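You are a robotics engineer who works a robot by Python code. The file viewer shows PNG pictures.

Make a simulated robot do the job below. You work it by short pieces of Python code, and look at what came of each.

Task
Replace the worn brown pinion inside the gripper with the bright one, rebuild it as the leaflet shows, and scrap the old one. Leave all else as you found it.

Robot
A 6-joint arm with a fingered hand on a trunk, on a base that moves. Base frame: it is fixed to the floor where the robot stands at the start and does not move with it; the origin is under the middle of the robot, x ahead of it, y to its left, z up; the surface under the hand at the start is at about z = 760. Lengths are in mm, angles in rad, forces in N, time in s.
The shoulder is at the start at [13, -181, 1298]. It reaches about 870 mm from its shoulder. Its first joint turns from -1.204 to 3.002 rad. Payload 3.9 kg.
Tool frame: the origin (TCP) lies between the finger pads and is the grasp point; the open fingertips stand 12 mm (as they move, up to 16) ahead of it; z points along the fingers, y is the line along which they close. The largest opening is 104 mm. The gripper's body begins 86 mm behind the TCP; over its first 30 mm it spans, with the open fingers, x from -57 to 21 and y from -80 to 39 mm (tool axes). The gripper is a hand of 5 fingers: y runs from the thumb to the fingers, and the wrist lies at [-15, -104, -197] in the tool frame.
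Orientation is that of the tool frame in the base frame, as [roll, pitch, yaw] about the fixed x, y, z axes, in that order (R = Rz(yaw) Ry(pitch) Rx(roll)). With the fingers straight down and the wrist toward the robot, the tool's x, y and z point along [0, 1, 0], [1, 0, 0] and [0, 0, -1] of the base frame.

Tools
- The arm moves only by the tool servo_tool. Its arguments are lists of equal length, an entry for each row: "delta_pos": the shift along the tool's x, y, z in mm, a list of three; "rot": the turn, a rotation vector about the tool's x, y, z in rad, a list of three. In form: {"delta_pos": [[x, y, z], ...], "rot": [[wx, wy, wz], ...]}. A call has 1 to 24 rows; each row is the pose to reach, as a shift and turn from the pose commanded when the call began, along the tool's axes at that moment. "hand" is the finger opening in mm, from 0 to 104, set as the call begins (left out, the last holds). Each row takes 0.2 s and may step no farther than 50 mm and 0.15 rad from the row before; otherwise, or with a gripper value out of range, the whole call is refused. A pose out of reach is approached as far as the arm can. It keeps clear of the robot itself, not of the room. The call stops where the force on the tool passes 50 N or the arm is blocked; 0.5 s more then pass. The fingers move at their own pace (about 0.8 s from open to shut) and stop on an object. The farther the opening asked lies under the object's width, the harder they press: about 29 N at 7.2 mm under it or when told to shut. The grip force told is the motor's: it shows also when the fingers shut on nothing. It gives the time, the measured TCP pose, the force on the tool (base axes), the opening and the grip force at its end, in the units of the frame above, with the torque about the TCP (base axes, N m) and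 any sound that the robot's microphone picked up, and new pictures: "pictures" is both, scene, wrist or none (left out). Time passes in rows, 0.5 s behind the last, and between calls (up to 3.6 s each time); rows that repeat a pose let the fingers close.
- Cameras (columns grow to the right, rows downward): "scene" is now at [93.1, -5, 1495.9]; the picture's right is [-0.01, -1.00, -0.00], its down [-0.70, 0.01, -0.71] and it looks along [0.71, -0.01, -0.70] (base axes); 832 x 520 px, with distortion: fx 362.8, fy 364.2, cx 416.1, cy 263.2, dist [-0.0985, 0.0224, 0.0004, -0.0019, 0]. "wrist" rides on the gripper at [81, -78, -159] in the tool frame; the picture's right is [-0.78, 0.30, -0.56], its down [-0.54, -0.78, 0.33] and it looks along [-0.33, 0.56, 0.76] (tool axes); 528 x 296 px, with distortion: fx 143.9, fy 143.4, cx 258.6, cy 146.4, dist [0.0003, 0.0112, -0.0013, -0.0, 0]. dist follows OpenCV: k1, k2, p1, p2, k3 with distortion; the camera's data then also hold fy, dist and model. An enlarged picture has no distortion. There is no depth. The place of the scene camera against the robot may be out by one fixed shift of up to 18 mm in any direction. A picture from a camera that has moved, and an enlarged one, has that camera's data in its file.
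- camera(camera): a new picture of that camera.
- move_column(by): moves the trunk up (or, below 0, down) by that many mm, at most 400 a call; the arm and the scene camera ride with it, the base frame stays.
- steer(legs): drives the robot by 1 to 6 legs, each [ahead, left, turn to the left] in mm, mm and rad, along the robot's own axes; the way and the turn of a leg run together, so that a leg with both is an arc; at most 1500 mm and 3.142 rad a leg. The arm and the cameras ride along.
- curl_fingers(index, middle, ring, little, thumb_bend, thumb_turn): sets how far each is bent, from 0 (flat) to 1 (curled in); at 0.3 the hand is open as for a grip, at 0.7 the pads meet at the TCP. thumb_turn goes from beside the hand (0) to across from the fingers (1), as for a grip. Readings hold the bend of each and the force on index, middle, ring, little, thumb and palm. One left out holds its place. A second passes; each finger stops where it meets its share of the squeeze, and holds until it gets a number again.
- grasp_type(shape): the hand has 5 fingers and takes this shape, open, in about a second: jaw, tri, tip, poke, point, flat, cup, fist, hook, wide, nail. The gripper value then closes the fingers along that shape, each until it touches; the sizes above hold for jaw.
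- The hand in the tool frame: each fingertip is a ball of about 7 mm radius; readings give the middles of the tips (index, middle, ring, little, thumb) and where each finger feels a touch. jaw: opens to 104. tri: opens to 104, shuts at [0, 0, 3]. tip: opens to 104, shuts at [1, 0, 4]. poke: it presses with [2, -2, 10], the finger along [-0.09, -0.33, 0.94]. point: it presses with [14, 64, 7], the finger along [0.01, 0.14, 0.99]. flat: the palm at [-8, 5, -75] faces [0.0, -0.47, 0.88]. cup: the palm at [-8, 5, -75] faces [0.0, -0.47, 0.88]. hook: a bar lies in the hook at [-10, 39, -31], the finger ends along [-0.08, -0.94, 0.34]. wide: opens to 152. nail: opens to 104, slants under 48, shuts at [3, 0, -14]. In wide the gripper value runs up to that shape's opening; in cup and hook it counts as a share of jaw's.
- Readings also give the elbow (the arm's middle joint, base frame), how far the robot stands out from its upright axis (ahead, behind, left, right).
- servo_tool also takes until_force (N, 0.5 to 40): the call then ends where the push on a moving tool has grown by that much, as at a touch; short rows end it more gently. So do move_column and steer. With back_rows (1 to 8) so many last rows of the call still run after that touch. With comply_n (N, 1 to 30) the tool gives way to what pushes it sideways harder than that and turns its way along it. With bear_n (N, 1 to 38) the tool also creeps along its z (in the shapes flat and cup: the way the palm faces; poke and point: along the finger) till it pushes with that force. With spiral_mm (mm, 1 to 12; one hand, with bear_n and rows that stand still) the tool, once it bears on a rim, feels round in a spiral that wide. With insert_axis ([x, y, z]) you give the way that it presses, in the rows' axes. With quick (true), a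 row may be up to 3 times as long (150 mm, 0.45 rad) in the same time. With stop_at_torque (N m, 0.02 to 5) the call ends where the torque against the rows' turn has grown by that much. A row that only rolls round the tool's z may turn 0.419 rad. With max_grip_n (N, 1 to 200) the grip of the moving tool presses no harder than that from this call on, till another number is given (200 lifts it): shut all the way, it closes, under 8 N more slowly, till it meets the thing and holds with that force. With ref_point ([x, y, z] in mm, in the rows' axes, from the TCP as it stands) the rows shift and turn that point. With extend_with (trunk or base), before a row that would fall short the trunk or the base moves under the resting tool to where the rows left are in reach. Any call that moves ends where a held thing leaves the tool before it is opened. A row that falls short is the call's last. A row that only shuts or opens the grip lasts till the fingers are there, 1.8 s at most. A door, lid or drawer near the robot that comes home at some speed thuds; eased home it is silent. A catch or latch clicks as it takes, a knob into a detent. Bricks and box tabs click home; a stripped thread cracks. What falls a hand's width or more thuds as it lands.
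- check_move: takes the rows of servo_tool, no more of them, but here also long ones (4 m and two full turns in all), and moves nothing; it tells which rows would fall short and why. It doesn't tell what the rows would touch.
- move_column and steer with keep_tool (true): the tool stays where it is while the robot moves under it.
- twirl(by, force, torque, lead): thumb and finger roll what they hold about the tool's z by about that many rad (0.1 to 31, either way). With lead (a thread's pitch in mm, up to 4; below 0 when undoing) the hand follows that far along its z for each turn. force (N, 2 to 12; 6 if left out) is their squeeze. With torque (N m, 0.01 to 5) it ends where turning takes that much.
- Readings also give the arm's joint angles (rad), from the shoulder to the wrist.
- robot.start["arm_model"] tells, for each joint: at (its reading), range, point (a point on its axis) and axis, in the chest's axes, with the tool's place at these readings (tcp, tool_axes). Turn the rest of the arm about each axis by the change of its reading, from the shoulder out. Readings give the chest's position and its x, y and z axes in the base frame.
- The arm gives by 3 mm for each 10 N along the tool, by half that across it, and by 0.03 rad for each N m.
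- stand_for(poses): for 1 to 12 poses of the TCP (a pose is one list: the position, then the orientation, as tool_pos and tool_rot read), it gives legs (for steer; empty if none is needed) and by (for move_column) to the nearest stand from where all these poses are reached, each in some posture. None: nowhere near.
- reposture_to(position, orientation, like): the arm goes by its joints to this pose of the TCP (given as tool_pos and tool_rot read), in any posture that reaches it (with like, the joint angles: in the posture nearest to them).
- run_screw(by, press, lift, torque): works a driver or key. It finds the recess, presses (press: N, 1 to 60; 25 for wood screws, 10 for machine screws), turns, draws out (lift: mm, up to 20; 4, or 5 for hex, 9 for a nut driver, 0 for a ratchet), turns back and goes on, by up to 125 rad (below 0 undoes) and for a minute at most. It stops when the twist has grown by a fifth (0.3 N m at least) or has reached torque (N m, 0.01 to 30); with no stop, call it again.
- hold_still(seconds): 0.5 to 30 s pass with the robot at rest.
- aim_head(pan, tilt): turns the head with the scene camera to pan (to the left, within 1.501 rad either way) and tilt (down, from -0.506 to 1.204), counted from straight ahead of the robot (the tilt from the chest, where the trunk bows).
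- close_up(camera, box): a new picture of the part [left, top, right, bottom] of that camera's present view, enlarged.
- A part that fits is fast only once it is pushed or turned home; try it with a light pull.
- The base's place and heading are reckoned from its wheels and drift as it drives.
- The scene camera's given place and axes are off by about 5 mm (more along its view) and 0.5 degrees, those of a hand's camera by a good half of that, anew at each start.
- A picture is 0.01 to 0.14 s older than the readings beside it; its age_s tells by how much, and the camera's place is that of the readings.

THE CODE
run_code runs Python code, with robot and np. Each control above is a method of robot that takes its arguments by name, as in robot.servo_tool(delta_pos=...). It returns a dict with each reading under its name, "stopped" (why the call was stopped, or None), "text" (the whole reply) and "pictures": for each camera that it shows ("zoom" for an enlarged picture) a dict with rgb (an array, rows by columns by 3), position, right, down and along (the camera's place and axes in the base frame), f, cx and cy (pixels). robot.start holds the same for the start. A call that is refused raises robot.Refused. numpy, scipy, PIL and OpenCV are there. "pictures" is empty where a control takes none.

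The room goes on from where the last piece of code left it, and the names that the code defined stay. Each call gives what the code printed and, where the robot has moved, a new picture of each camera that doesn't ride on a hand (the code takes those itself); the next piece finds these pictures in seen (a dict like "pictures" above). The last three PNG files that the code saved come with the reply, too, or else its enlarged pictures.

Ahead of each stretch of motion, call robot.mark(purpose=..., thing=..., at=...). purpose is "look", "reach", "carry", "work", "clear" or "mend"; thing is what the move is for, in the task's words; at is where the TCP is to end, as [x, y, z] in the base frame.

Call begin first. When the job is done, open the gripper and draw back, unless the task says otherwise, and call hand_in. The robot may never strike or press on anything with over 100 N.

Request:
begin()

```text
The code runs in /workdir/runs/start0.
time_s: 0.0
tool_pos: [484.9, -300.2, 938.4]
tool_rot: [-3.141, -0.001, 1.571]
force: [0.2, 0.2, 0.3]
moment: [-0.02, -0.03, 0.01]
grip_width: 103.4
grasp_force: 0.0
shape: jaw
bend: [0.3, 0.3, 0.3, 0.3, 0.3, 0.97]
finger forces: [0.0, 0.0, 0.0, 0.0, 0.0, 0.0]
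fingertips: [[5.6, 58.0, 2.7], [-11.4, 59.8, 4.1], [-28.3, 59.1, -0.3], [-42.6, 56.9, -19.1], [-0.2, -59.5, 2.1]]
joint angles: [0.208, 0.288, 0.0, 1.965, 0.258, -1.504, 0.108]
elbow: [100.4, -275.4, 991.7]
trunk travel left (down, up): [-400.0, 57.0]
robot x, y, heading: [-2.0, 2.9, 0.003]
stands out: [560.0, 284.0, 284.0, 362.0]
chest position: [-27.5, -3.2, 1297.0]
chest axes: [[0.9999, 0.0, -0.0104], [0.0, 1.0, 0.0026], [0.0104, -0.0026, 0.9999]]
head pan, tilt: [-0.01, 0.766]
at 0 s; pictures: scene
```

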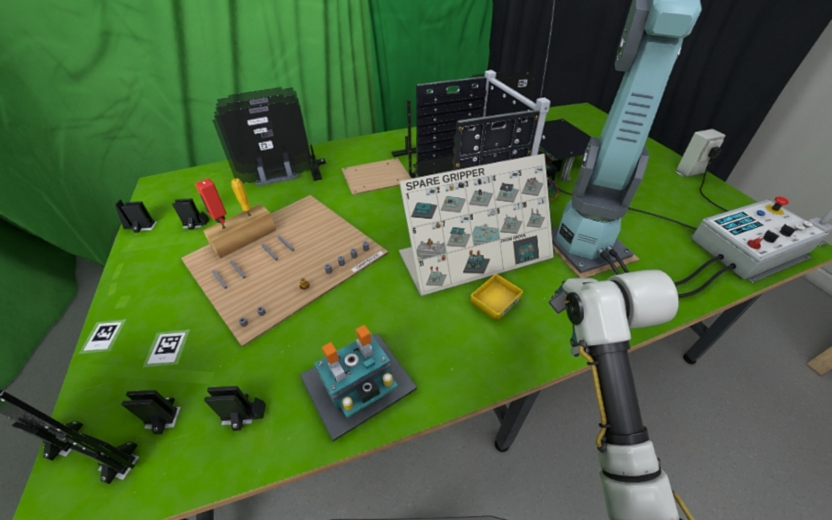

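```python
from PIL import Image
import cv2
print(robot.start.keys())
for k,v in robot.start.items():
    if k!='pictures': print(k,v)
def save(p,name):
    Image.fromarray(p['rgb']).save(name)
r=robot.close_up(camera='scene',box=[395,145,565,300]); z1=r['pictures']['zoom']; save(z1,'leaf.png')
print({k:v for k,v in z1.items() if k!='rgb'}, z1['rgb'].shape)
r=robot.close_up(camera='scene',box=[290,315,430,445]); z2=r['pictures']['zoom']; save(z2,'grip.png')
r=robot.close_up(camera='scene',box=[170,170,400,350]); z3=r['pictures']['zoom']; save(z3,'board.png')
```

```text
dict_keys(['stopped', 'text', 'time_s', 'tool_pos', 'tool_rot', 'force', 'moment', 'grip_width', 'grasp_force', 'shape', 'bend', 'finger forces', 'fingertips', 'joint angles', 'elbow', 'trunk travel left (down, up)', 'robot x, y, heading', 'stands out', 'chest position', 'chest axes', 'head pan, tilt', 'pictures', 'arm_model'])
stopped None
text time_s: 0.0
tool_pos: [484.9, -300.2, 938.4]
tool_rot: [-3.141, -0.001, 1.571]
force: [0.2, 0.2, 0.3]
moment: [-0.02, -0.03, 0.01]
grip_width: 103.4
grasp_force: 0.0
shape: jaw
bend: [0.3, 0.3, 0.3, 0.3, 0.3, 0.97]
finger forces: [0.0, 0.0, 0.0, 0.0, 0.0, 0.0]
fingertips: [[5.6, 58.0, 2.7], [-11.4, 59.8, 4.1], [-28.3, 59.1, -0.3], [-42.6, 56.9, -19.1], [-0.2, -59.5, 2.1]]
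joint angles: [0.208, 0.288, 0.0, 1.965, 0.258, -1.504, 0.108]
elbow: [100.4, -275.4, 991.7]
trunk travel left (down, up): [-400.0, 57.0]
robot x, y, heading: [-2.0, 2.9, 0.003]
stands out: [560.0, 284.0, 284.0, 362.0]
chest position: [-27.5, -3.2, 1297.0]
chest axes: [[0.9999, 0.0, -0.0104], [0.0, 1.0, 0.0026], [0.0104, -0.0026, 0.9999]]
head pan, tilt: [-0.01, 0.766]
time_s 0.0
tool_pos [484.9, -300.2, 938.4]
tool_rot [-3.141, -0.001, 1.571]
force [0.2, 0.2, 0.3]
moment [-0.02, -0.03, 0.01]
grip_width 103.4
grasp_force 0.0
shape jaw
bend [0.3, 0.3, 0.3, 0.3, 0.3, 0.97]
finger forces [0.0, 0.0, 0.0, 0.0, 0.0, 0.0]
fingertips [[5.6, 58.0, 2.7], [-11.4, 59.8, 4.1], [-28.3, 59.1, -0.3], [-42.6, 56.9, -19.1], [-0.2, -59.5, 2.1]]
joint angles [0.208, 0.288, 0.0, 1.965, 0.258, -1.504, 0.108]
elbow [100.4, -275.4, 991.7]
trunk travel left (down, up) [-400.0, 57.0]
robot x, y, heading [-2.0, 2.9, 0.003]
stands out [560.0, 284.0, 284.0, 362.0]
chest position [-27.5, -3.2, 1297.0]
chest axes [[0.9999, 0.0, -0.0104], [0.0, 1.0, 0.0026], [0.0104, -0.0026, 0.9999]]
head pan, tilt [-0.01, 0.766]
arm_model {'at': [0.20839, 0.28815, 0.0, 1.96542, 0.25831, -1.5043, 0.10873], 'range': [[-1.15192, 2.96706], [-0.40143, 2.56563], [0.0, 0.0], [0.03491, 2.51327], [-2.86234, 2.86234], [-2.00713, 2.00713], [-3.00197, 3.00197]], 'point': [[39.2, -108.2, 1.4], [39.2, -177.9, 1.5], [58.9, -206.3, -91.5], [134.2, -272.7, -302.4], [231.1, -269.9, -272.4], [406.8, -308.4, -154.3], [440.3, -308.6, -197.9]], 'axis': [[0.0, -1.0, 0.0026], [-0.9783, -0.0005, -0.2074], [0.0, 0.0, 0.0], [-0.059, -0.958, 0.2805], [0.8266, 0.1107, 0.5517], [0.086, -0.9938, 0.0705], [0.6099, -0.0035, -0.7925]], 'slides': [False, False, False, False, False, False, False], 'tcp': [513.2, -294.3, -350.6], 'tool_axes': [[0.0, 1.0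, -0.0043], [0.9999, 0.0, 0.0101], [0.0101, -0.0043, -0.9999]]}
{'position': array([  93.1,   -5. , 1495.9]), 'right': array([-0.0108, -0.9999, -0.0025]), 'down': array([-0.701 ,  0.0094, -0.7131]), 'along': array([ 0.7131, -0.006 , -0.7011]), 'f': 1185.9, 'cx': 199.7, 'cy': 396.4, 'age_s': 0.029} (518, 832, 3)
at 0 s; pictures: leaf.png, grip.png, board.png
```

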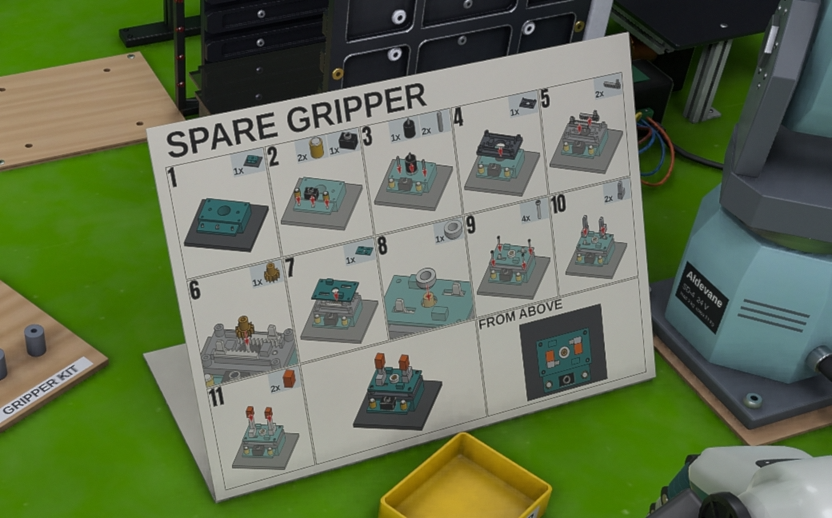

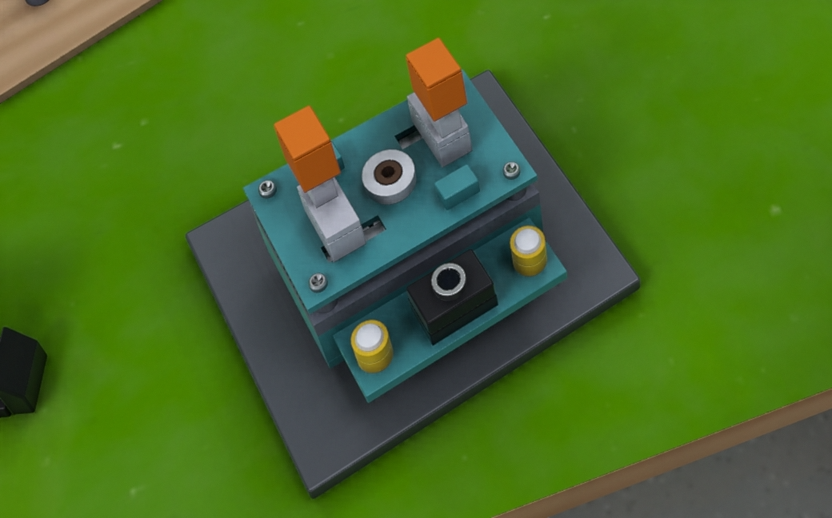

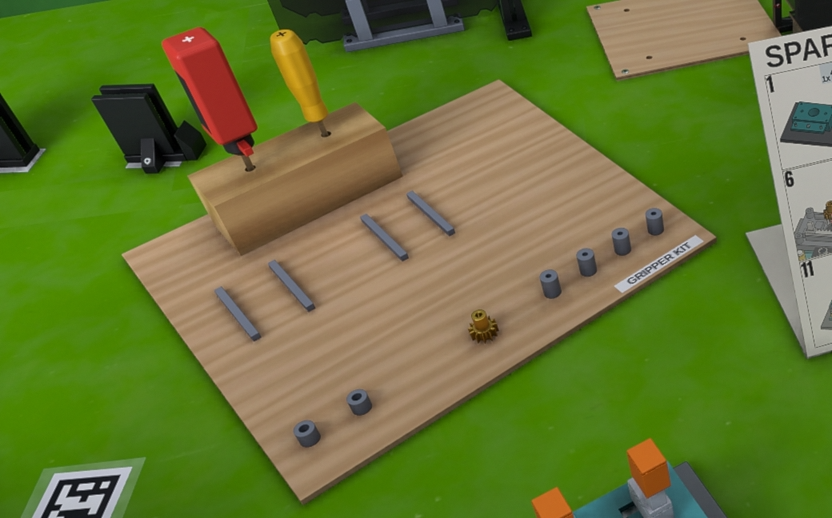

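```python
def zoom(box,name,cam='scene'):
    r=robot.close_up(camera=cam,box=box); z=r['pictures']['zoom']; save(z,name); return z
zoom([402,172,482,222],'l1.png');zoom([470,160,555,213],'l2.png');zoom([408,212,488,262],'l3.png')
```

```text
at 0 s; pictures: l1.png, l2.png, l3.png
```

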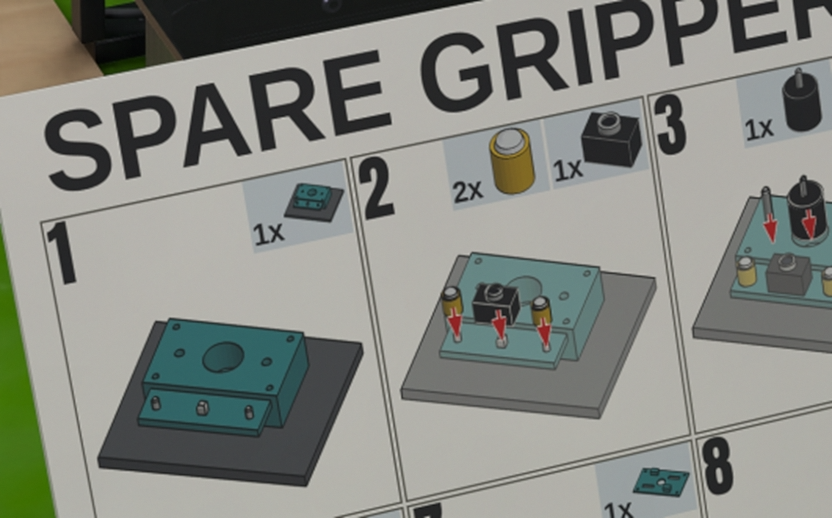

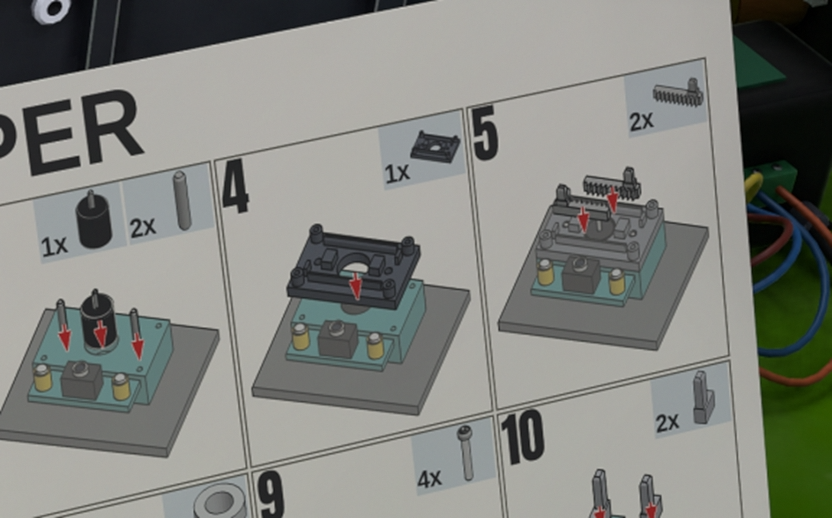

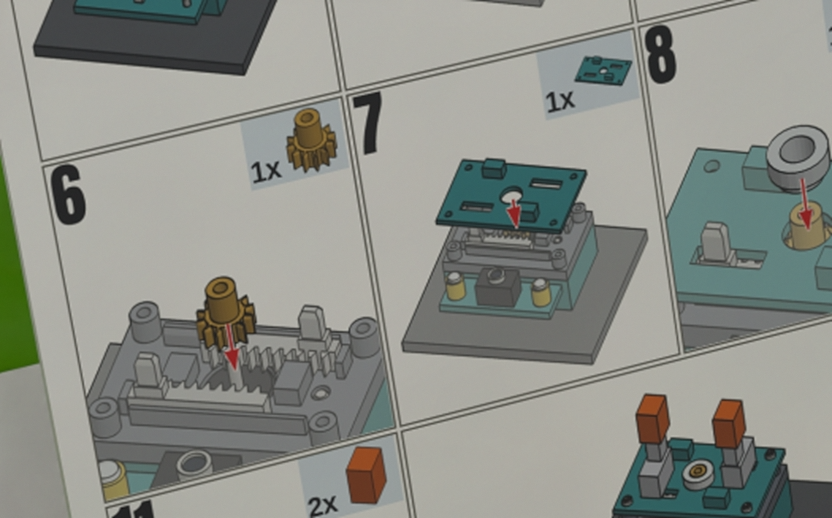

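```python
zoom([470,198,555,250],'l4.png');zoom([415,240,500,295],'l5.png');zoom([485,226,560,273],'l6.png')
```

```text
at 0 s; pictures: l4.png, l5.png, l6.png
```

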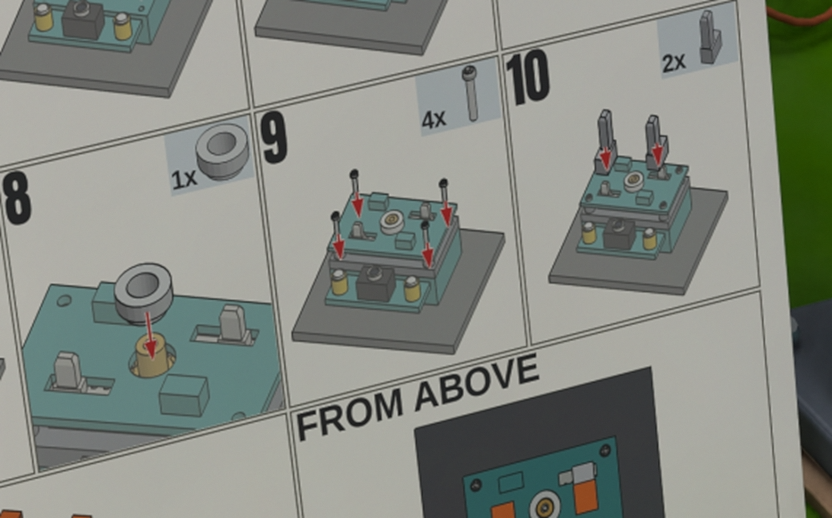

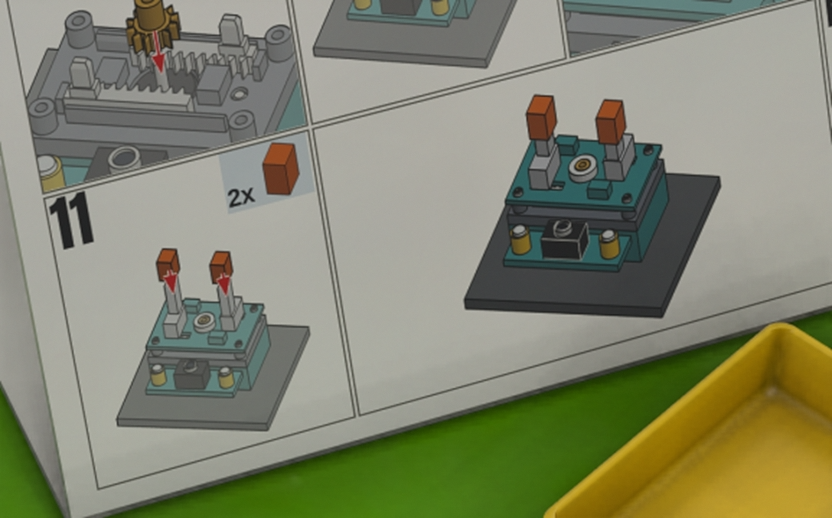

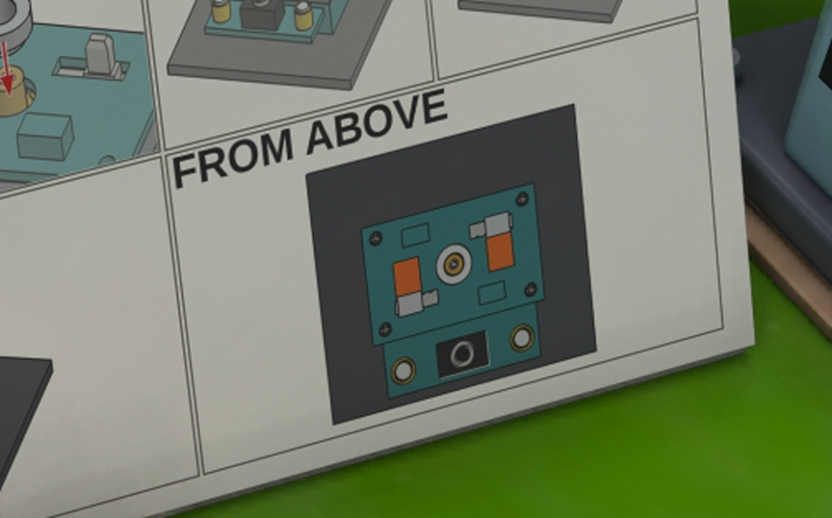

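```python
zoom([175,170,305,260],'a1.png');zoom([290,225,400,300],'a2.png');zoom([450,260,550,330],'a3.png')
```

```text
at 0 s; pictures: a1.png, a2.png, a3.png
```

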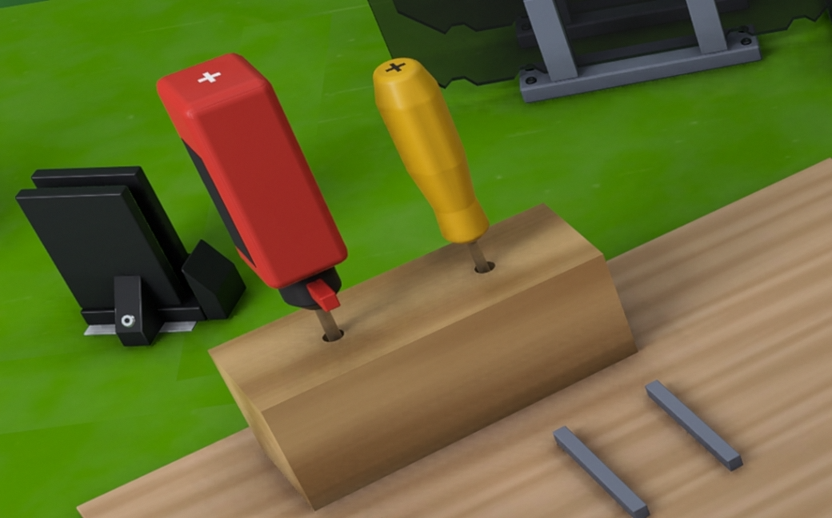

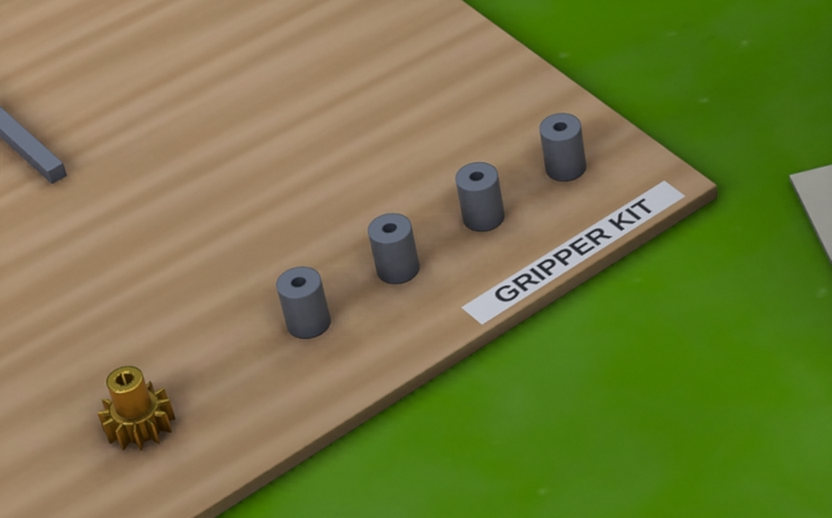

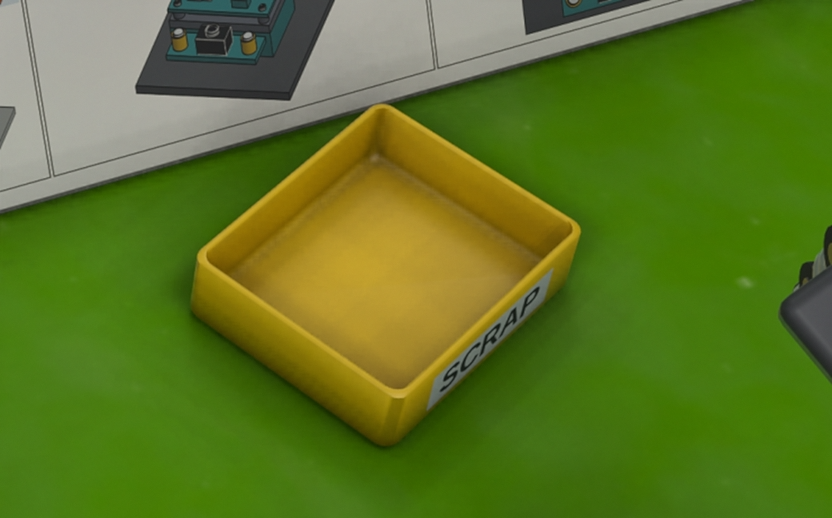

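```python
zoom([310,320,405,400],'a1.png');zoom([195,250,305,340],'a2.png')
w=robot.camera(camera='wrist')['pictures']['wrist']; save(w,'a3.png'); print({k:v for k,v in w.items() if k!='rgb'})
print({k:v for k,v in robot.start['pictures']['scene'].items() if k!='rgb'})
```

```text
{'position': array([ 405.8, -219.1, 1098.9]), 'right': array([ 0.2972, -0.7759,  0.5564]), 'down': array([-0.776 , -0.5358, -0.3327]), 'along': array([ 0.5563, -0.3329, -0.7613]), 'f': 143.9, 'cx': 258.6, 'cy': 146.4, 'fy': 143.4, 'dist': array([ 0.0003,  0.0112, -0.0013, -0.    ,  0.    ]), 'model': 'radial', 'age_s': 0.04}
{'position': array([  93.1,   -5. , 1495.9]), 'right': array([-0.0108, -0.9999, -0.0025]), 'down': array([-0.701 ,  0.0094, -0.7131]), 'along': array([ 0.7131, -0.006 , -0.7011]), 'f': 362.8, 'cx': 416.1, 'cy': 263.2, 'fy': 364.2, 'dist': array([-0.0985,  0.0224,  0.0004, -0.0019,  0.    ]), 'model': 'radial', 'age_s': 0.029}
at 0 s; pictures: a1.png, a2.png, a3.png
```

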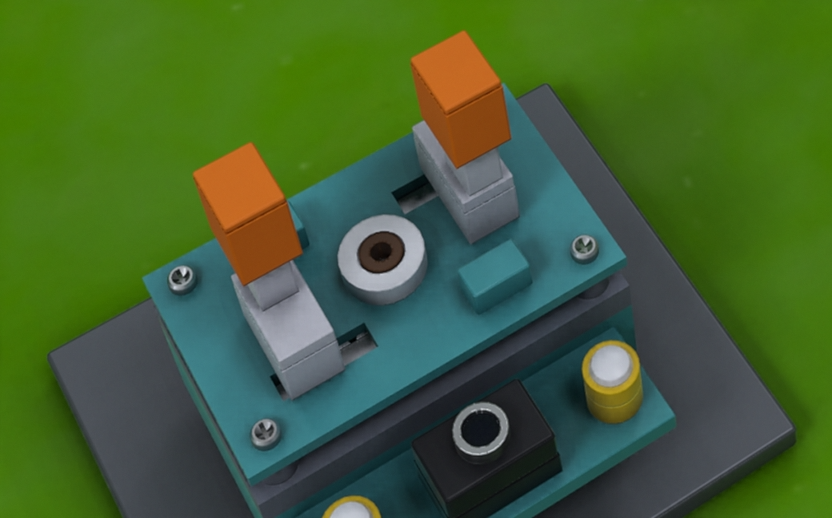

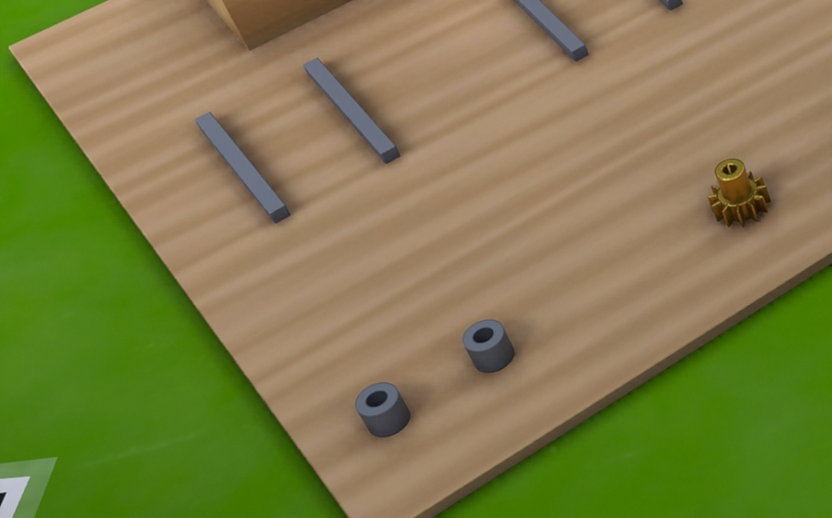

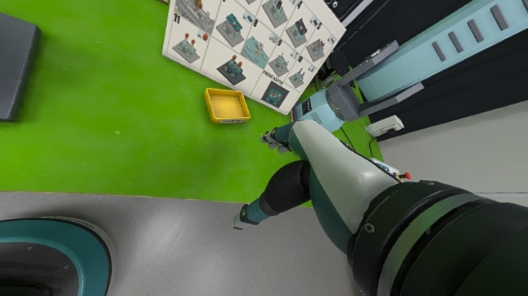

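```python
np.set_printoptions(precision=2,suppress=True,linewidth=160)
from scipy.spatial.transform import Rotation as Rot
from scipy.optimize import least_squares
def K_of(p): return np.array([[p['f'],0,p['cx']],[0,p.get('fy',p['f']),p['cy']],[0,0,1.]])
def Rc(p):
    M=np.array([p['right'],p['down'],p['along']],float); U,S,Vt=np.linalg.svd(M); return U@Vt
def ray(p,uv):
    d=p.get('dist',None)
    if d is None: n=np.array([(uv[0]-p['cx'])/p['f'],(uv[1]-p['cy'])/p.get('fy',p['f'])])
    else: n=cv2.undistortPointsIter(np.array([[uv]],float),K_of(p),np.array(d,float),None,None,(3,50,1e-9))[0,0]
    v=Rc(p).T@np.array([n[0],n[1],1]); return np.array(p['position'],float),v/np.linalg.norm(v)
def onz(p,uv,z):
    o,v=ray(p,uv); return o+v*(z-o[2])/v[2]
def proj(p,X):
    X=np.atleast_2d(np.array(X,float)); c=(X-p['position'])@Rc(p).T
    d=p.get('dist',None); d=np.zeros(5) if d is None else np.array(d,float)
    uv,_=cv2.projectPoints(c,np.zeros(3),np.zeros(3),K_of(p),d); return uv[:,0,:].squeeze()
def height(p,uv,base):
    o,v=ray(p,uv); t=((base[:2]-o[:2])@v[:2])/(v[:2]@v[:2]); return o+v*t
S0=robot.start['pictures']['scene']
print('edge',[onz(S0,u,760) for u in [(180,517),(400,438),(590,367),(800,277)]])
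print('mat',[onz(z2,u,768) for u in [(187,235),(311,491),(640,281),(490,71)]])
print('board',[onz(z3,u,766) for u in [(122,255),(302,498),(716,236),(499,80)]])
b=onz(z3,(241,254),766); print('block',b,height(z3,(215,205),b), onz(z3,(402,176),766))
print('pinion',onz(z3,(484,330),770),'holders',[onz(z3,u,766) for u in [(551,290),(587,269),(622,247),(655,228),(308,438),(360,407)]])
print('rails',[onz(z3,u,771) for u in [(219,289),(256,335),(272,262),(310,305),(364,216),(405,256),(411,194),(451,230)]])
print('bin',onz(S0,(497,300),762))
print('leaflet',onz(S0,(422,295),760),onz(S0,(552,256),760),onz(S0,(399,250),760))
for z in (800,810,820,830): print(z,'screws',[onz(z2,u,z) for u in [(267,188),(318,282),(511,170)]], 'drv',onz(z3,(250,169),z),onz(z3,(326,134),z))
```

```text
edge [array([207.52, 413.4 , 760.  ]), array([351.93,  25.48, 760.  ]), array([ 497.64, -407.56,  760.  ]), array([  766.6 , -1190.22,   760.  ])]
mat [array([485.87, 248.7 , 768.  ]), array([346.73, 156.44, 768.  ]), array([455.12,  -8.71, 768.  ]), array([595.01,  83.45, 768.  ])]
board [array([865.84, 699.12, 766.  ]), array([564.68, 407.18, 766.  ]), array([887.02,  71.61, 766.  ]), array([1188.  ,  364.79,  766.  ])]
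block [865.69 573.51 766.  ] [865.88 573.26 834.31] [993.92 437.71 766.  ]
pinion [750.31 291.58 770.  ] holders [array([807.97, 236.32, 766.  ]), array([838.08, 203.75, 766.  ]), array([871.07, 171.  , 766.  ]), array([900.75, 138.48, 766.  ]), array([626.61, 422.83, 766.  ]), array([660.64, 386.82, 766.  ])]
rails [array([808.97, 572.18, 771.  ]), array([745.77, 511.27, 771.  ]), array([847.81, 532.51, 771.  ]), array([785.3 , 472.18, 771.  ]), array([919.12, 457.8 , 771.  ]), array([855.02, 396.01, 771.  ]), array([955.71, 416.04, 771.  ]), array([895.  , 357.16, 771.  ])]
bin [ 699.21 -222.67  762.  ]
leaflet [721.26 -25.67 760.  ] [ 866.89 -418.97  760.  ] [898.66  39.5  760.  ]
800 screws [array([496.56, 199.11, 800.  ]), array([440.71, 162.11, 800.  ]), array([506.18,  63.4 , 800.  ])] drv [966.55 588.88 800.  ] [1029.71  525.28  800.  ]
810 screws [array([490.76, 196.17, 810.  ]), array([435.71, 159.71, 810.  ]), array([500.25,  62.42, 810.  ])] drv [954.   580.35 810.  ] [1016.25  517.66  810.  ]
820 screws [array([484.96, 193.24, 820.  ]), array([430.72, 157.3 , 820.  ]), array([494.31,  61.44, 820.  ])] drv [941.45 571.81 820.  ] [1002.79  510.04  820.  ]
830 screws [array([479.17, 190.31, 830.  ]), array([425.72, 154.9 , 830.  ]), array([488.38,  60.45, 830.  ])] drv [928.9  563.28 830.  ] [989.33 502.42 830.  ]
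at 0 s; pictures: none, as the robot has not moved
```

```python
def P(x,y,z,yawdeg): return [x,y,z,np.pi,0,np.radians(yawdeg)]
for poses in ([P(460,130,830,123),P(923,560,980,134),P(923,560,1090,134),P(900,138,960,110),P(700,-222,810,90),P(750,291,790,123),P(460,130,1050,123)],
              [P(460,130,830,123),P(923,560,980,134),P(923,560,1090,134),P(900,138,960,110),P(750,291,790,123),P(460,130,1050,123)],
              [P(460,130,830,123),P(900,138,960,110),P(750,291,790,123),P(460,130,1050,123),P(700,-222,810,90)],
              [P(923,560,980,134),P(923,560,1090,134)]):
    try:
        r=robot.stand_for(poses=poses); print(r['text'])
    except Exception as e: print(e)
```

```text
legs: None
by: None
legs: None
by: None
legs: None
by: None
legs: [[600.0, 1125.0, 0.0], [0.0, 0.0, -0.262]]
by: -100.0
at 0 s; pictures: scene
```

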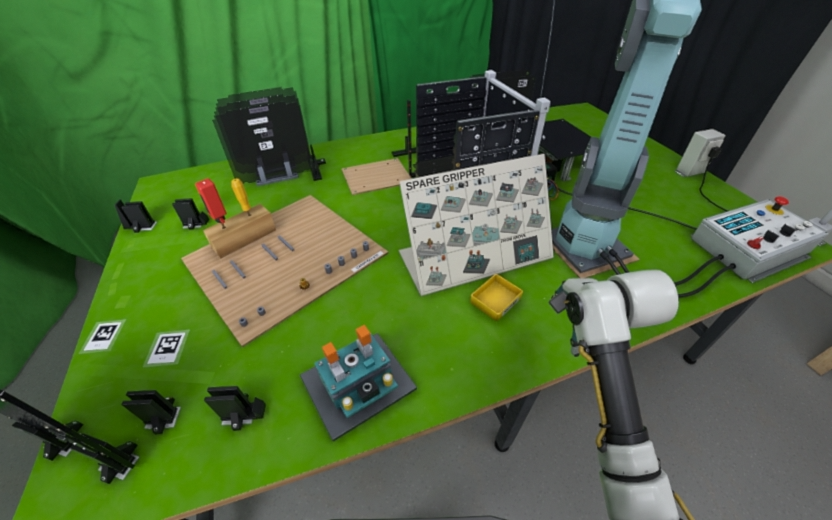

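```python
zd=zoom([175,170,305,260],'a1.png')
b1=onz(zd,(315,508),766); t1=height(zd,(263,408),b1); b2=onz(zd,(637,350),766); t2=height(zd,(605,258),b2); print(b1,t1,b2,t2)
zt=(t1[2]+t2[2])/2
h1=onz(zd,(333,336),zt);h2=onz(zd,(484,267),zt); print(h1,h2,onz(zd,(210,350),zt),onz(zd,(543,204),zt))
print('top red',height(zd,(210,77),h1),'top yellow',height(zd,(396,67),h2))
print('left edge',[onz(S0,u,760) for u in [(135,180),(100,275),(60,385),(15,510)]])
for name,poses in dict(drv110=[P(923,560,980,110)],drv120=[P(923,560,980,125)],drv134=[P(923,560,980,134)],drv140=[P(923,560,980,150)],drv90=[P(923,560,980,90)],drv44=[P(923,560,980,44)],
     hold=[P(900,138,960,110)],hold2=[P(808,236,960,110)],pin=[P(750,291,790,123)],grip=[P(460,130,830,123),P(460,130,1050,123)],bin=[P(700,-222,810,90)],
     gh=[P(460,130,830,123),P(460,130,1050,123),P(900,138,960,110)],gp=[P(460,130,830,123),P(460,130,1050,123),P(750,291,790,123)]).items():
    r=robot.stand_for(poses=poses); print(name,r['legs'],r['by'])
```

```text
[864.55 572.97 766.  ] [865.01 572.36 835.47] [994.54 437.58 766.  ] [994.69 437.27 831.3 ]
[925.24 560.5  833.39] [984.57 500.12 833.39] [914.43 620.65 833.39] [1043.74  485.61  833.39]
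top red [926.05 559.29 989.22] top yellow [983.23 502.46 959.33]
left edge [array([1341.06, 1131.01,  760.  ]), array([804.51, 935.58, 760.  ]), array([453.03, 814.39, 760.  ]), array([210.78, 726.64, 760.  ])]
drv110 [[525.0, 1125.0, 0.0]] 0.0
drv120 [[600.0, 1125.0, 0.0], [0.0, 0.0, -0.262]] -200.0
drv134 [[600.0, 1125.0, 0.0], [0.0, 0.0, -0.262]] -200.0
drv140 [[600.0, 1125.0, 0.0]] 0.0
drv90 [[375.0, 1050.0, 0.0]] -200.0
drv44 [[375.0, 1050.0, 0.0]] -100.0
hold [[150.0, 225.0, 0.0], [0.0, 0.0, 0.524]] -300.0
hold2 [[75.0, 225.0, 0.0], [0.0, 0.0, 0.524]] -200.0
pin [[75.0, 75.0, 0.0], [0.0, 0.0, 0.524]] -300.0
grip [[0.0, 225.0, 0.0]] 0.0
bin [] -300.0
gh None None
gp [[75.0, 225.0, 0.0], [0.0, 0.0, 0.262]] -200.0
at 0 s; pictures: scene, a1.png
```

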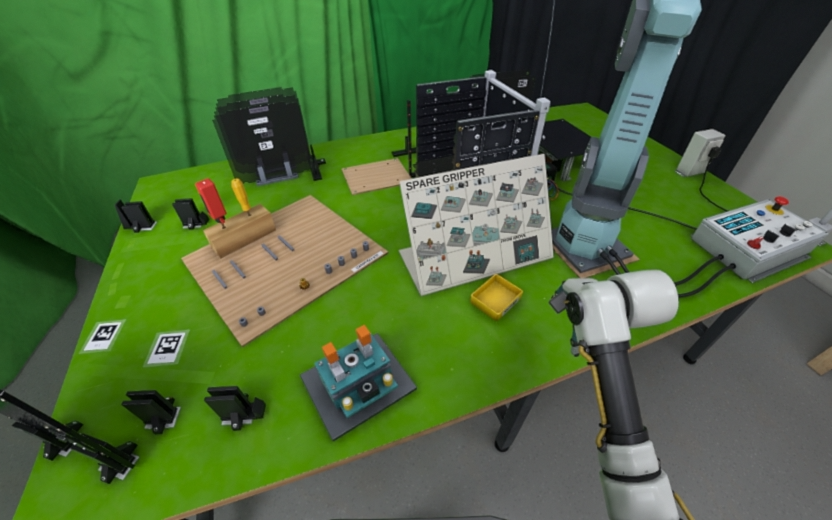

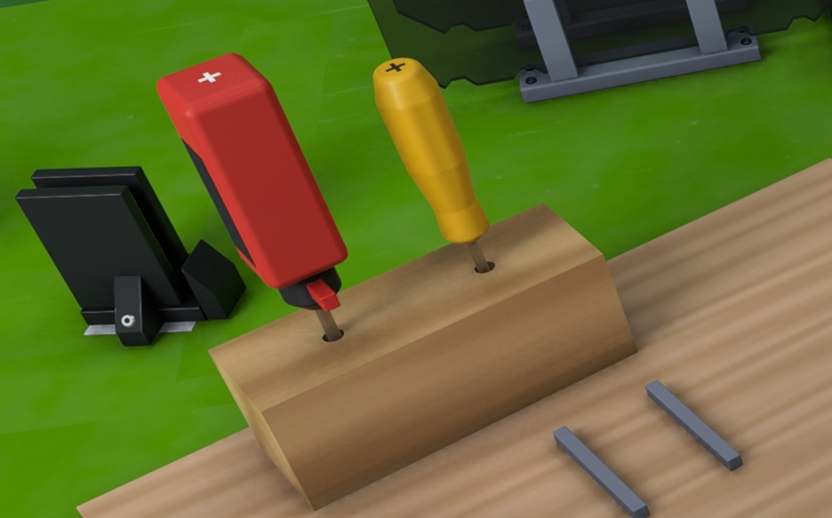

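```python
AM=robot.start['arm_model']
def Rrpy(r): return Rot.from_euler('xyz',r).as_matrix()
def fk_chest(q):
    T=np.eye(4)
    pts=[]
    for i in range(7):
        a=np.array(AM['axis'][i]); p=np.array(AM['point'][i])
        pts.append(T[:3,:3]@p+T[:3,3])
        if np.linalg.norm(a)<.5: continue
        R=Rot.from_rotvec(a/np.linalg.norm(a)*(q[i]-AM['at'][i])).as_matrix()
        Ti=np.eye(4);Ti[:3,:3]=R;Ti[:3,3]=p-R@p; T=T@Ti
    R0=np.array(AM['tool_axes']).T
    U,S,Vt=np.linalg.svd(R0);R0=U@Vt
    return T[:3,:3]@np.array(AM['tcp'])+T[:3,3], T[:3,:3]@R0, np.array(pts)
lo=np.array([r[0] for r in AM['range']]);hi=np.array([r[1] for r in AM['range']]); idx=[0,1,3,4,5,6]
def ik(pos,R,cp,cR,q0=None):
    pc=cR.T@(np.array(pos)-cp); Rt=cR.T@R
    q0=np.array(AM['at'] if q0 is None else q0,float)
    def f(x):
        q=np.zeros(7);q[idx]=x; p,Rr,_=fk_chest(q)
        return np.r_[p-pc,300*Rot.from_matrix(Rr@Rt.T).as_rotvec()]
    s=least_squares(f,np.clip(q0[idx],lo[idx]+1e-3,hi[idx]-1e-3),bounds=(lo[idx],hi[idx]))
    q=np.zeros(7);q[idx]=s.x; return q,np.linalg.norm(s.fun)
st=robot.start
cp=np.array(st['chest position']);cR=np.array(st['chest axes']).T
p,R,pts=fk_chest(st['joint angles']); print(cp+cR@p, (cp[:,None]+cR@pts.T).T)
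def Rdown(yaw): return Rrpy([np.pi,0,np.radians(yaw)])
def rel(cur,pos,R):
    p0=np.array(cur['tool_pos']);R0=Rrpy(cur['tool_rot'])
    return (R0.T@(np.array(pos)-p0)).tolist(), Rot.from_matrix(R0.T@R).as_rotvec().tolist()
for pos,yaw in [((700,-222,810),90),((750,-180,810),90),((800,-180,810),90),((850,-180,810),90),((800,-180,980),90),((850,-180,980),90),((900,-180,980),90),((950,-180,980),90),((460,130,830),123)]:
    d,w=rel(st,pos,Rdown(yaw)); r=robot.check_move(delta_pos=[d],rot=[w]); print(pos,r['text'], ik(pos,Rdown(yaw),cp,cR))
```

```text
[ 481.89 -296.65  940.02] [[  11.71 -111.4  1297.71]
 [  11.71 -181.1  1297.63]
 [  30.41 -209.25 1204.35]
 [ 103.43 -275.07  992.48]
 [ 200.65 -272.36 1021.4 ]
 [ 377.64 -311.2  1137.43]
 [ 410.66 -311.3  1093.47]]
(700, -222, 810) would fall short: row 1 (row 1: the arm is stretched; short by 11.0 mm and 0.0 rad; the last pose is in reach with the trunk moved by -100.0 mm; with extend_with the robot looks for a place from which the rows are in reach)
fingertips at the last pose, as now bent (base frame): [[756.0, -214.0, 808.0], [757.0, -231.0, 807.0], [757.0, -248.0, 811.0], [755.0, -263.0, 830.0], [639.0, -220.0, 809.0]] (array([ 1.02, -0.01,  0.  ,  0.18, -0.03, -0.54,  0.03]), np.float64(13.535213135382687))
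(750, -180, 810) would fall short: row 1 (row 1: the arm is stretched; short by 58.0 mm and 0.0 rad; the last pose is in reach with the trunk moved by -200.0 mm; with extend_with the robot looks for a place from which the rows are in reach)
fingertips at the last pose, as now bent (base frame): [[806.0, -172.0, 808.0], [807.0, -189.0, 807.0], [807.0, -206.0, 811.0], [805.0, -221.0, 830.0], [689.0, -178.0, 809.0]] (array([ 1.04, -0.08,  0.  ,  0.16, -0.16, -0.49,  0.17]), np.float64(53.632423229004424))
(800, -180, 810) would fall short: row 1 (row 1: the arm is stretched; short by 107.0 mm and 0.0 rad; the last pose is in reach with the trunk moved by -300.0 mm; with extend_with the robot looks for a place from which the rows are in reach)
fingertips at the last pose, as now bent (base frame): [[856.0, -172.0, 808.0], [857.0, -189.0, 807.0], [857.0, -206.0, 811.0], [855.0, -221.0, 831.0], [739.0, -178.0, 809.0]] (array([ 1.06, -0.08,  0.  ,  0.16, -0.17, -0.46,  0.18]), np.float64(95.82170537467792))
(850, -180, 810) would fall short: row 1 (row 1: the arm is stretched; short by 155.0 mm and 0.0 rad; the last pose is in reach with the trunk moved by -350.0 mm; with extend_with the robot looks for a place from which the rows are in reach)
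fingertips at the last pose, as now bent (base frame): [[906.0, -172.0, 808.0], [907.0, -189.0, 807.0], [907.0, -206.0, 811.0], [905.0, -221.0, 830.0], [789.0, -178.0, 809.0]] (array([ 1.08, -0.07,  0.  ,  0.16, -0.18, -0.43,  0.19]), np.float64(138.60238959270498))
(800, -180, 980) would fall short: row 1 (row 1: the arm is stretched; short by 57.0 mm and 0.0 rad; the last pose is in reach with the trunk moved by -250.0 mm; with extend_with the robot looks for a place from which the rows are in reach)
fingertips at the last pose, as now bent (base frame): [[856.0, -172.0, 978.0], [857.0, -189.0, 977.0], [857.0, -206.0, 981.0], [855.0, -221.0, 1001.0], [739.0, -178.0, 979.0]] (array([ 1.3 , -0.08,  0.  ,  0.17, -0.1 , -0.74,  0.12]), np.float64(48.02512459463949))
(850, -180, 980) would fall short: row 1 (row 1: the arm is stretched; short by 110.0 mm and 0.0 rad; no clear posture reaches the last pose from here; it does with the base 100.0 mm ahead and 0.0 to the left and the trunk moved by -300.0; with extend_with the robot looks for a place from which the rows are in reach)
fingertips at the last pose, as now bent (base frame): [[906.0, -172.0, 978.0], [907.0, -189.0, 977.0], [907.0, -206.0, 981.0], [905.0, -221.0, 1000.0], [789.0, -178.0, 979.0]] (array([ 1.3 , -0.08,  0.  ,  0.17, -0.11, -0.68,  0.13]), np.float64(91.50734807885182))
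(900, -180, 980) would fall short: row 1 (row 1: the arm is stretched; short by 163.0 mm and 0.0 rad; no clear posture reaches the last pose from here; it does with the base 200.0 mm ahead and 0.0 to the left; with extend_with the robot looks for a place from which the rows are in reach)
fingertips at the last pose, as now bent (base frame): [[956.0, -172.0, 978.0], [957.0, -189.0, 977.0], [957.0, -206.0, 981.0], [955.0, -221.0, 1000.0], [839.0, -178.0, 979.0]] (array([ 1.3 , -0.08,  0.  ,  0.16, -0.13, -0.62,  0.15]), np.float64(135.5656790613297))
(950, -180, 980) would fall short: row 1 (row 1: the arm is stretched; short by 215.0 mm and 0.0 rad; no clear posture reaches the last pose from here; it does with the base 200.0 mm ahead and 0.0 to the left and the trunk moved by -300.0; with extend_with the robot looks for a place from which the rows are in reach)
fingertips at the last pose, as now bent (base frame): [[1006.0, -172.0, 979.0], [1007.0, -189.0, 978.0], [1007.0, -206.0, 982.0], [1005.0, -221.0, 1001.0], [889.0, -178.0, 979.0]] (array([ 1.3 , -0.08,  0.  ,  0.16, -0.14, -0.57,  0.16]), np.float64(180.15710634119023))
(460, 130, 830) would fall short: row 1 (row 1: the arm would meet the robot's body; short by 310.0 mm and 0.401 rad; no clear posture reaches the last pose from here; it does with the base 0.0 mm ahead and 200.0 to the left; with extend_with the robot looks for a place from which the rows are in reach)
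fingertips at the last pose, as now bent (base frame): [[504.0, 169.0, 828.0], [514.0, 155.0, 827.0], [523.0, 141.0, 831.0], [529.0, 127.0, 850.0], [409.0, 100.0, 829.0]] (array([ 0.35, -0.4 ,  0.  ,  1.27,  0.18, -1.15, -0.6 ]), np.float64(116.97995268105352))
at 0 s; pictures: scene
```

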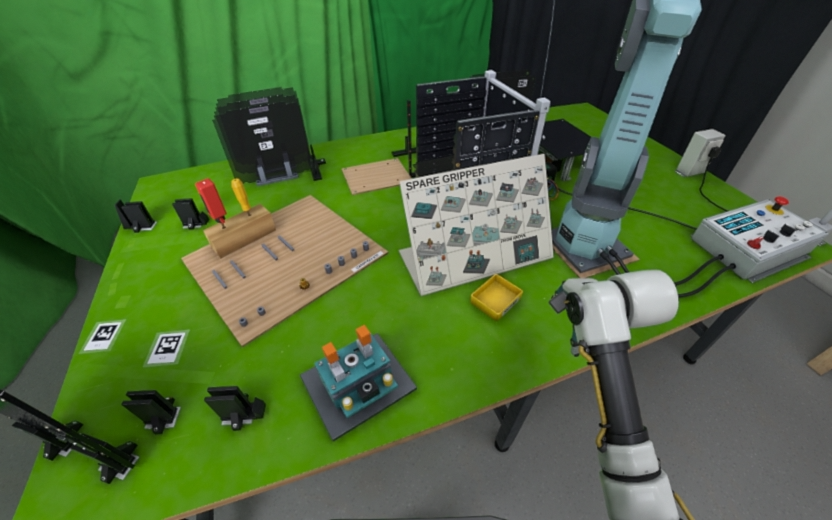

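```python
n=np.array([0.942,0.336]); tL=np.array([-0.336,0.942]); dE=np.array([351.9,25.5])@n; print(dE, np.array([207.5,413.4])@n,np.array([497.6,-407.6])@n)
def legs_end(legs):
    x=y=h=0
    for a,l,t in legs:
        x+=a*np.cos(h)-l*np.sin(h); y+=a*np.sin(h)+l*np.cos(h); h+=t
    return x,y,h
for z in (800,950,1020):
  for dd in (560,620,660,690,720,750):
    for lat in (-100,):
        q=n*(dE+dd)+tL*lat
        r=robot.stand_for(poses=[P(q[0],q[1],z,110)])
        if r['legs'] is None: print(z,dd,None); continue
        x,y,h=legs_end(r['legs']); print(z,dd,q,'stand',x,y,round(np.degrees(h)),'by',r['by'],'edge gap',round(dE-np.array([x,y])@n))
print('driver',np.array([925,560])@n-dE,np.array([925,560])@tL,'gripper',np.array([465,125])@n-dE,np.array([465,125])@tL)
```

```text
340.05779999999993 334.3674 331.78559999999993
800 560 [881.45 208.22] stand 150.0 225.0 15 by -300.0 edge gap 123
800 620 [937.97 228.38] stand 150.0 225.0 30 by -300.0 edge gap 123
800 660 [975.65 241.82] stand 150.0 75.0 60 by -300.0 edge gap 174
800 690 [1003.91  251.9 ] stand 150.0 75.0 60 by -300.0 edge gap 174
800 720 [1032.17  261.98] stand 150.0 75.0 60 by -300.0 edge gap 174
800 750 None
950 560 [881.45 208.22] stand 150.0 75.0 30 by -300.0 edge gap 174
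950 620 [937.97 228.38] stand 150.0 75.0 60 by -300.0 edge gap 174
950 660 [975.65 241.82] stand 150.0 75.0 60 by -300.0 edge gap 174
950 690 [1003.91  251.9 ] stand 150.0 75.0 60 by -300.0 edge gap 174
950 720 None
950 750 None
1020 560 [881.45 208.22] stand 150.0 75.0 60 by -300.0 edge gap 174
1020 620 [937.97 228.38] stand 150.0 75.0 60 by -300.0 edge gap 174
1020 660 [975.65 241.82] stand 150.0 75.0 60 by -300.0 edge gap 174
1020 690 None
1020 720 None
1020 750 None
driver 719.4522000000001 216.71999999999997 gripper 139.97220000000004 -38.49000000000001
at 0 s; pictures: scene
```

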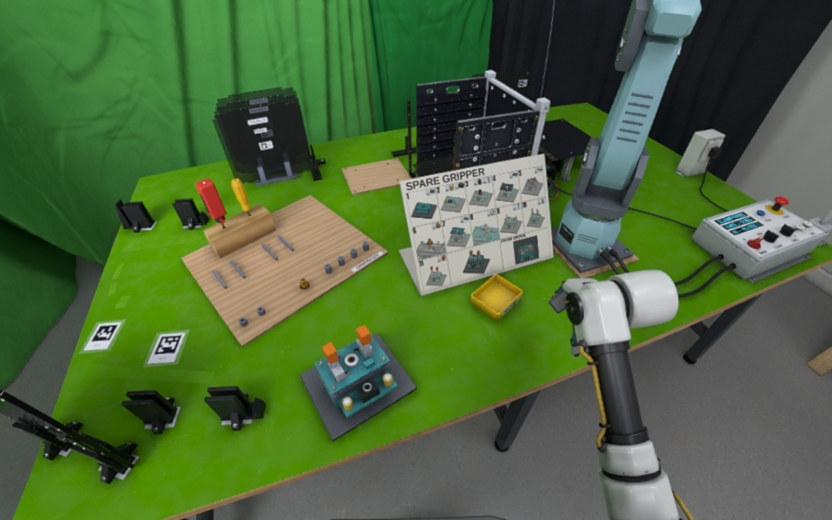

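```python
import time
t0=time.time()
for yg in (100,123,150,180,213):
  for yh in (70,100,130):
    r=robot.stand_for(poses=[P(485,193,985,yg),P(431,157,1030,yg),P(494,61,1030,yg),P(901,138,980,yh),P(808,236,980,yh)])
    if r['legs'] is None: print(yg,yh,None); continue
    x,y,h=legs_end(r['legs']); print(yg,yh,'stand',x,y,round(np.degrees(h)),'by',r['by'],'edge gap',round(dE-np.array([x,y])@n))
print(time.time()-t0, r['text'])
```

```text
100 70 None
100 100 None
100 130 None
123 70 None
123 100 None
123 130 None
150 70 stand 150.0 75.0 60 by -300.0 edge gap 174
150 100 stand 75.0 75.0 60 by -400.0 edge gap 244
150 130 stand 225.0 -375.0 90 by -100.0 edge gap 254
180 70 stand 75.0 150.0 30 by -300.0 edge gap 219
180 100 stand 75.0 75.0 60 by -400.0 edge gap 244
180 130 stand 150.0 -300.0 90 by -300.0 edge gap 300
213 70 stand 75.0 150.0 30 by -300.0 edge gap 219
213 100 stand 75.0 150.0 30 by -200.0 edge gap 219
213 130 stand 150.0 -75.0 60 by -300.0 edge gap 224
13.167876720428467 legs: [[150.0, -75.0, 0.0], [0.0, 0.0, 1.047]]
by: -300.0
at 0 s; pictures: scene
```

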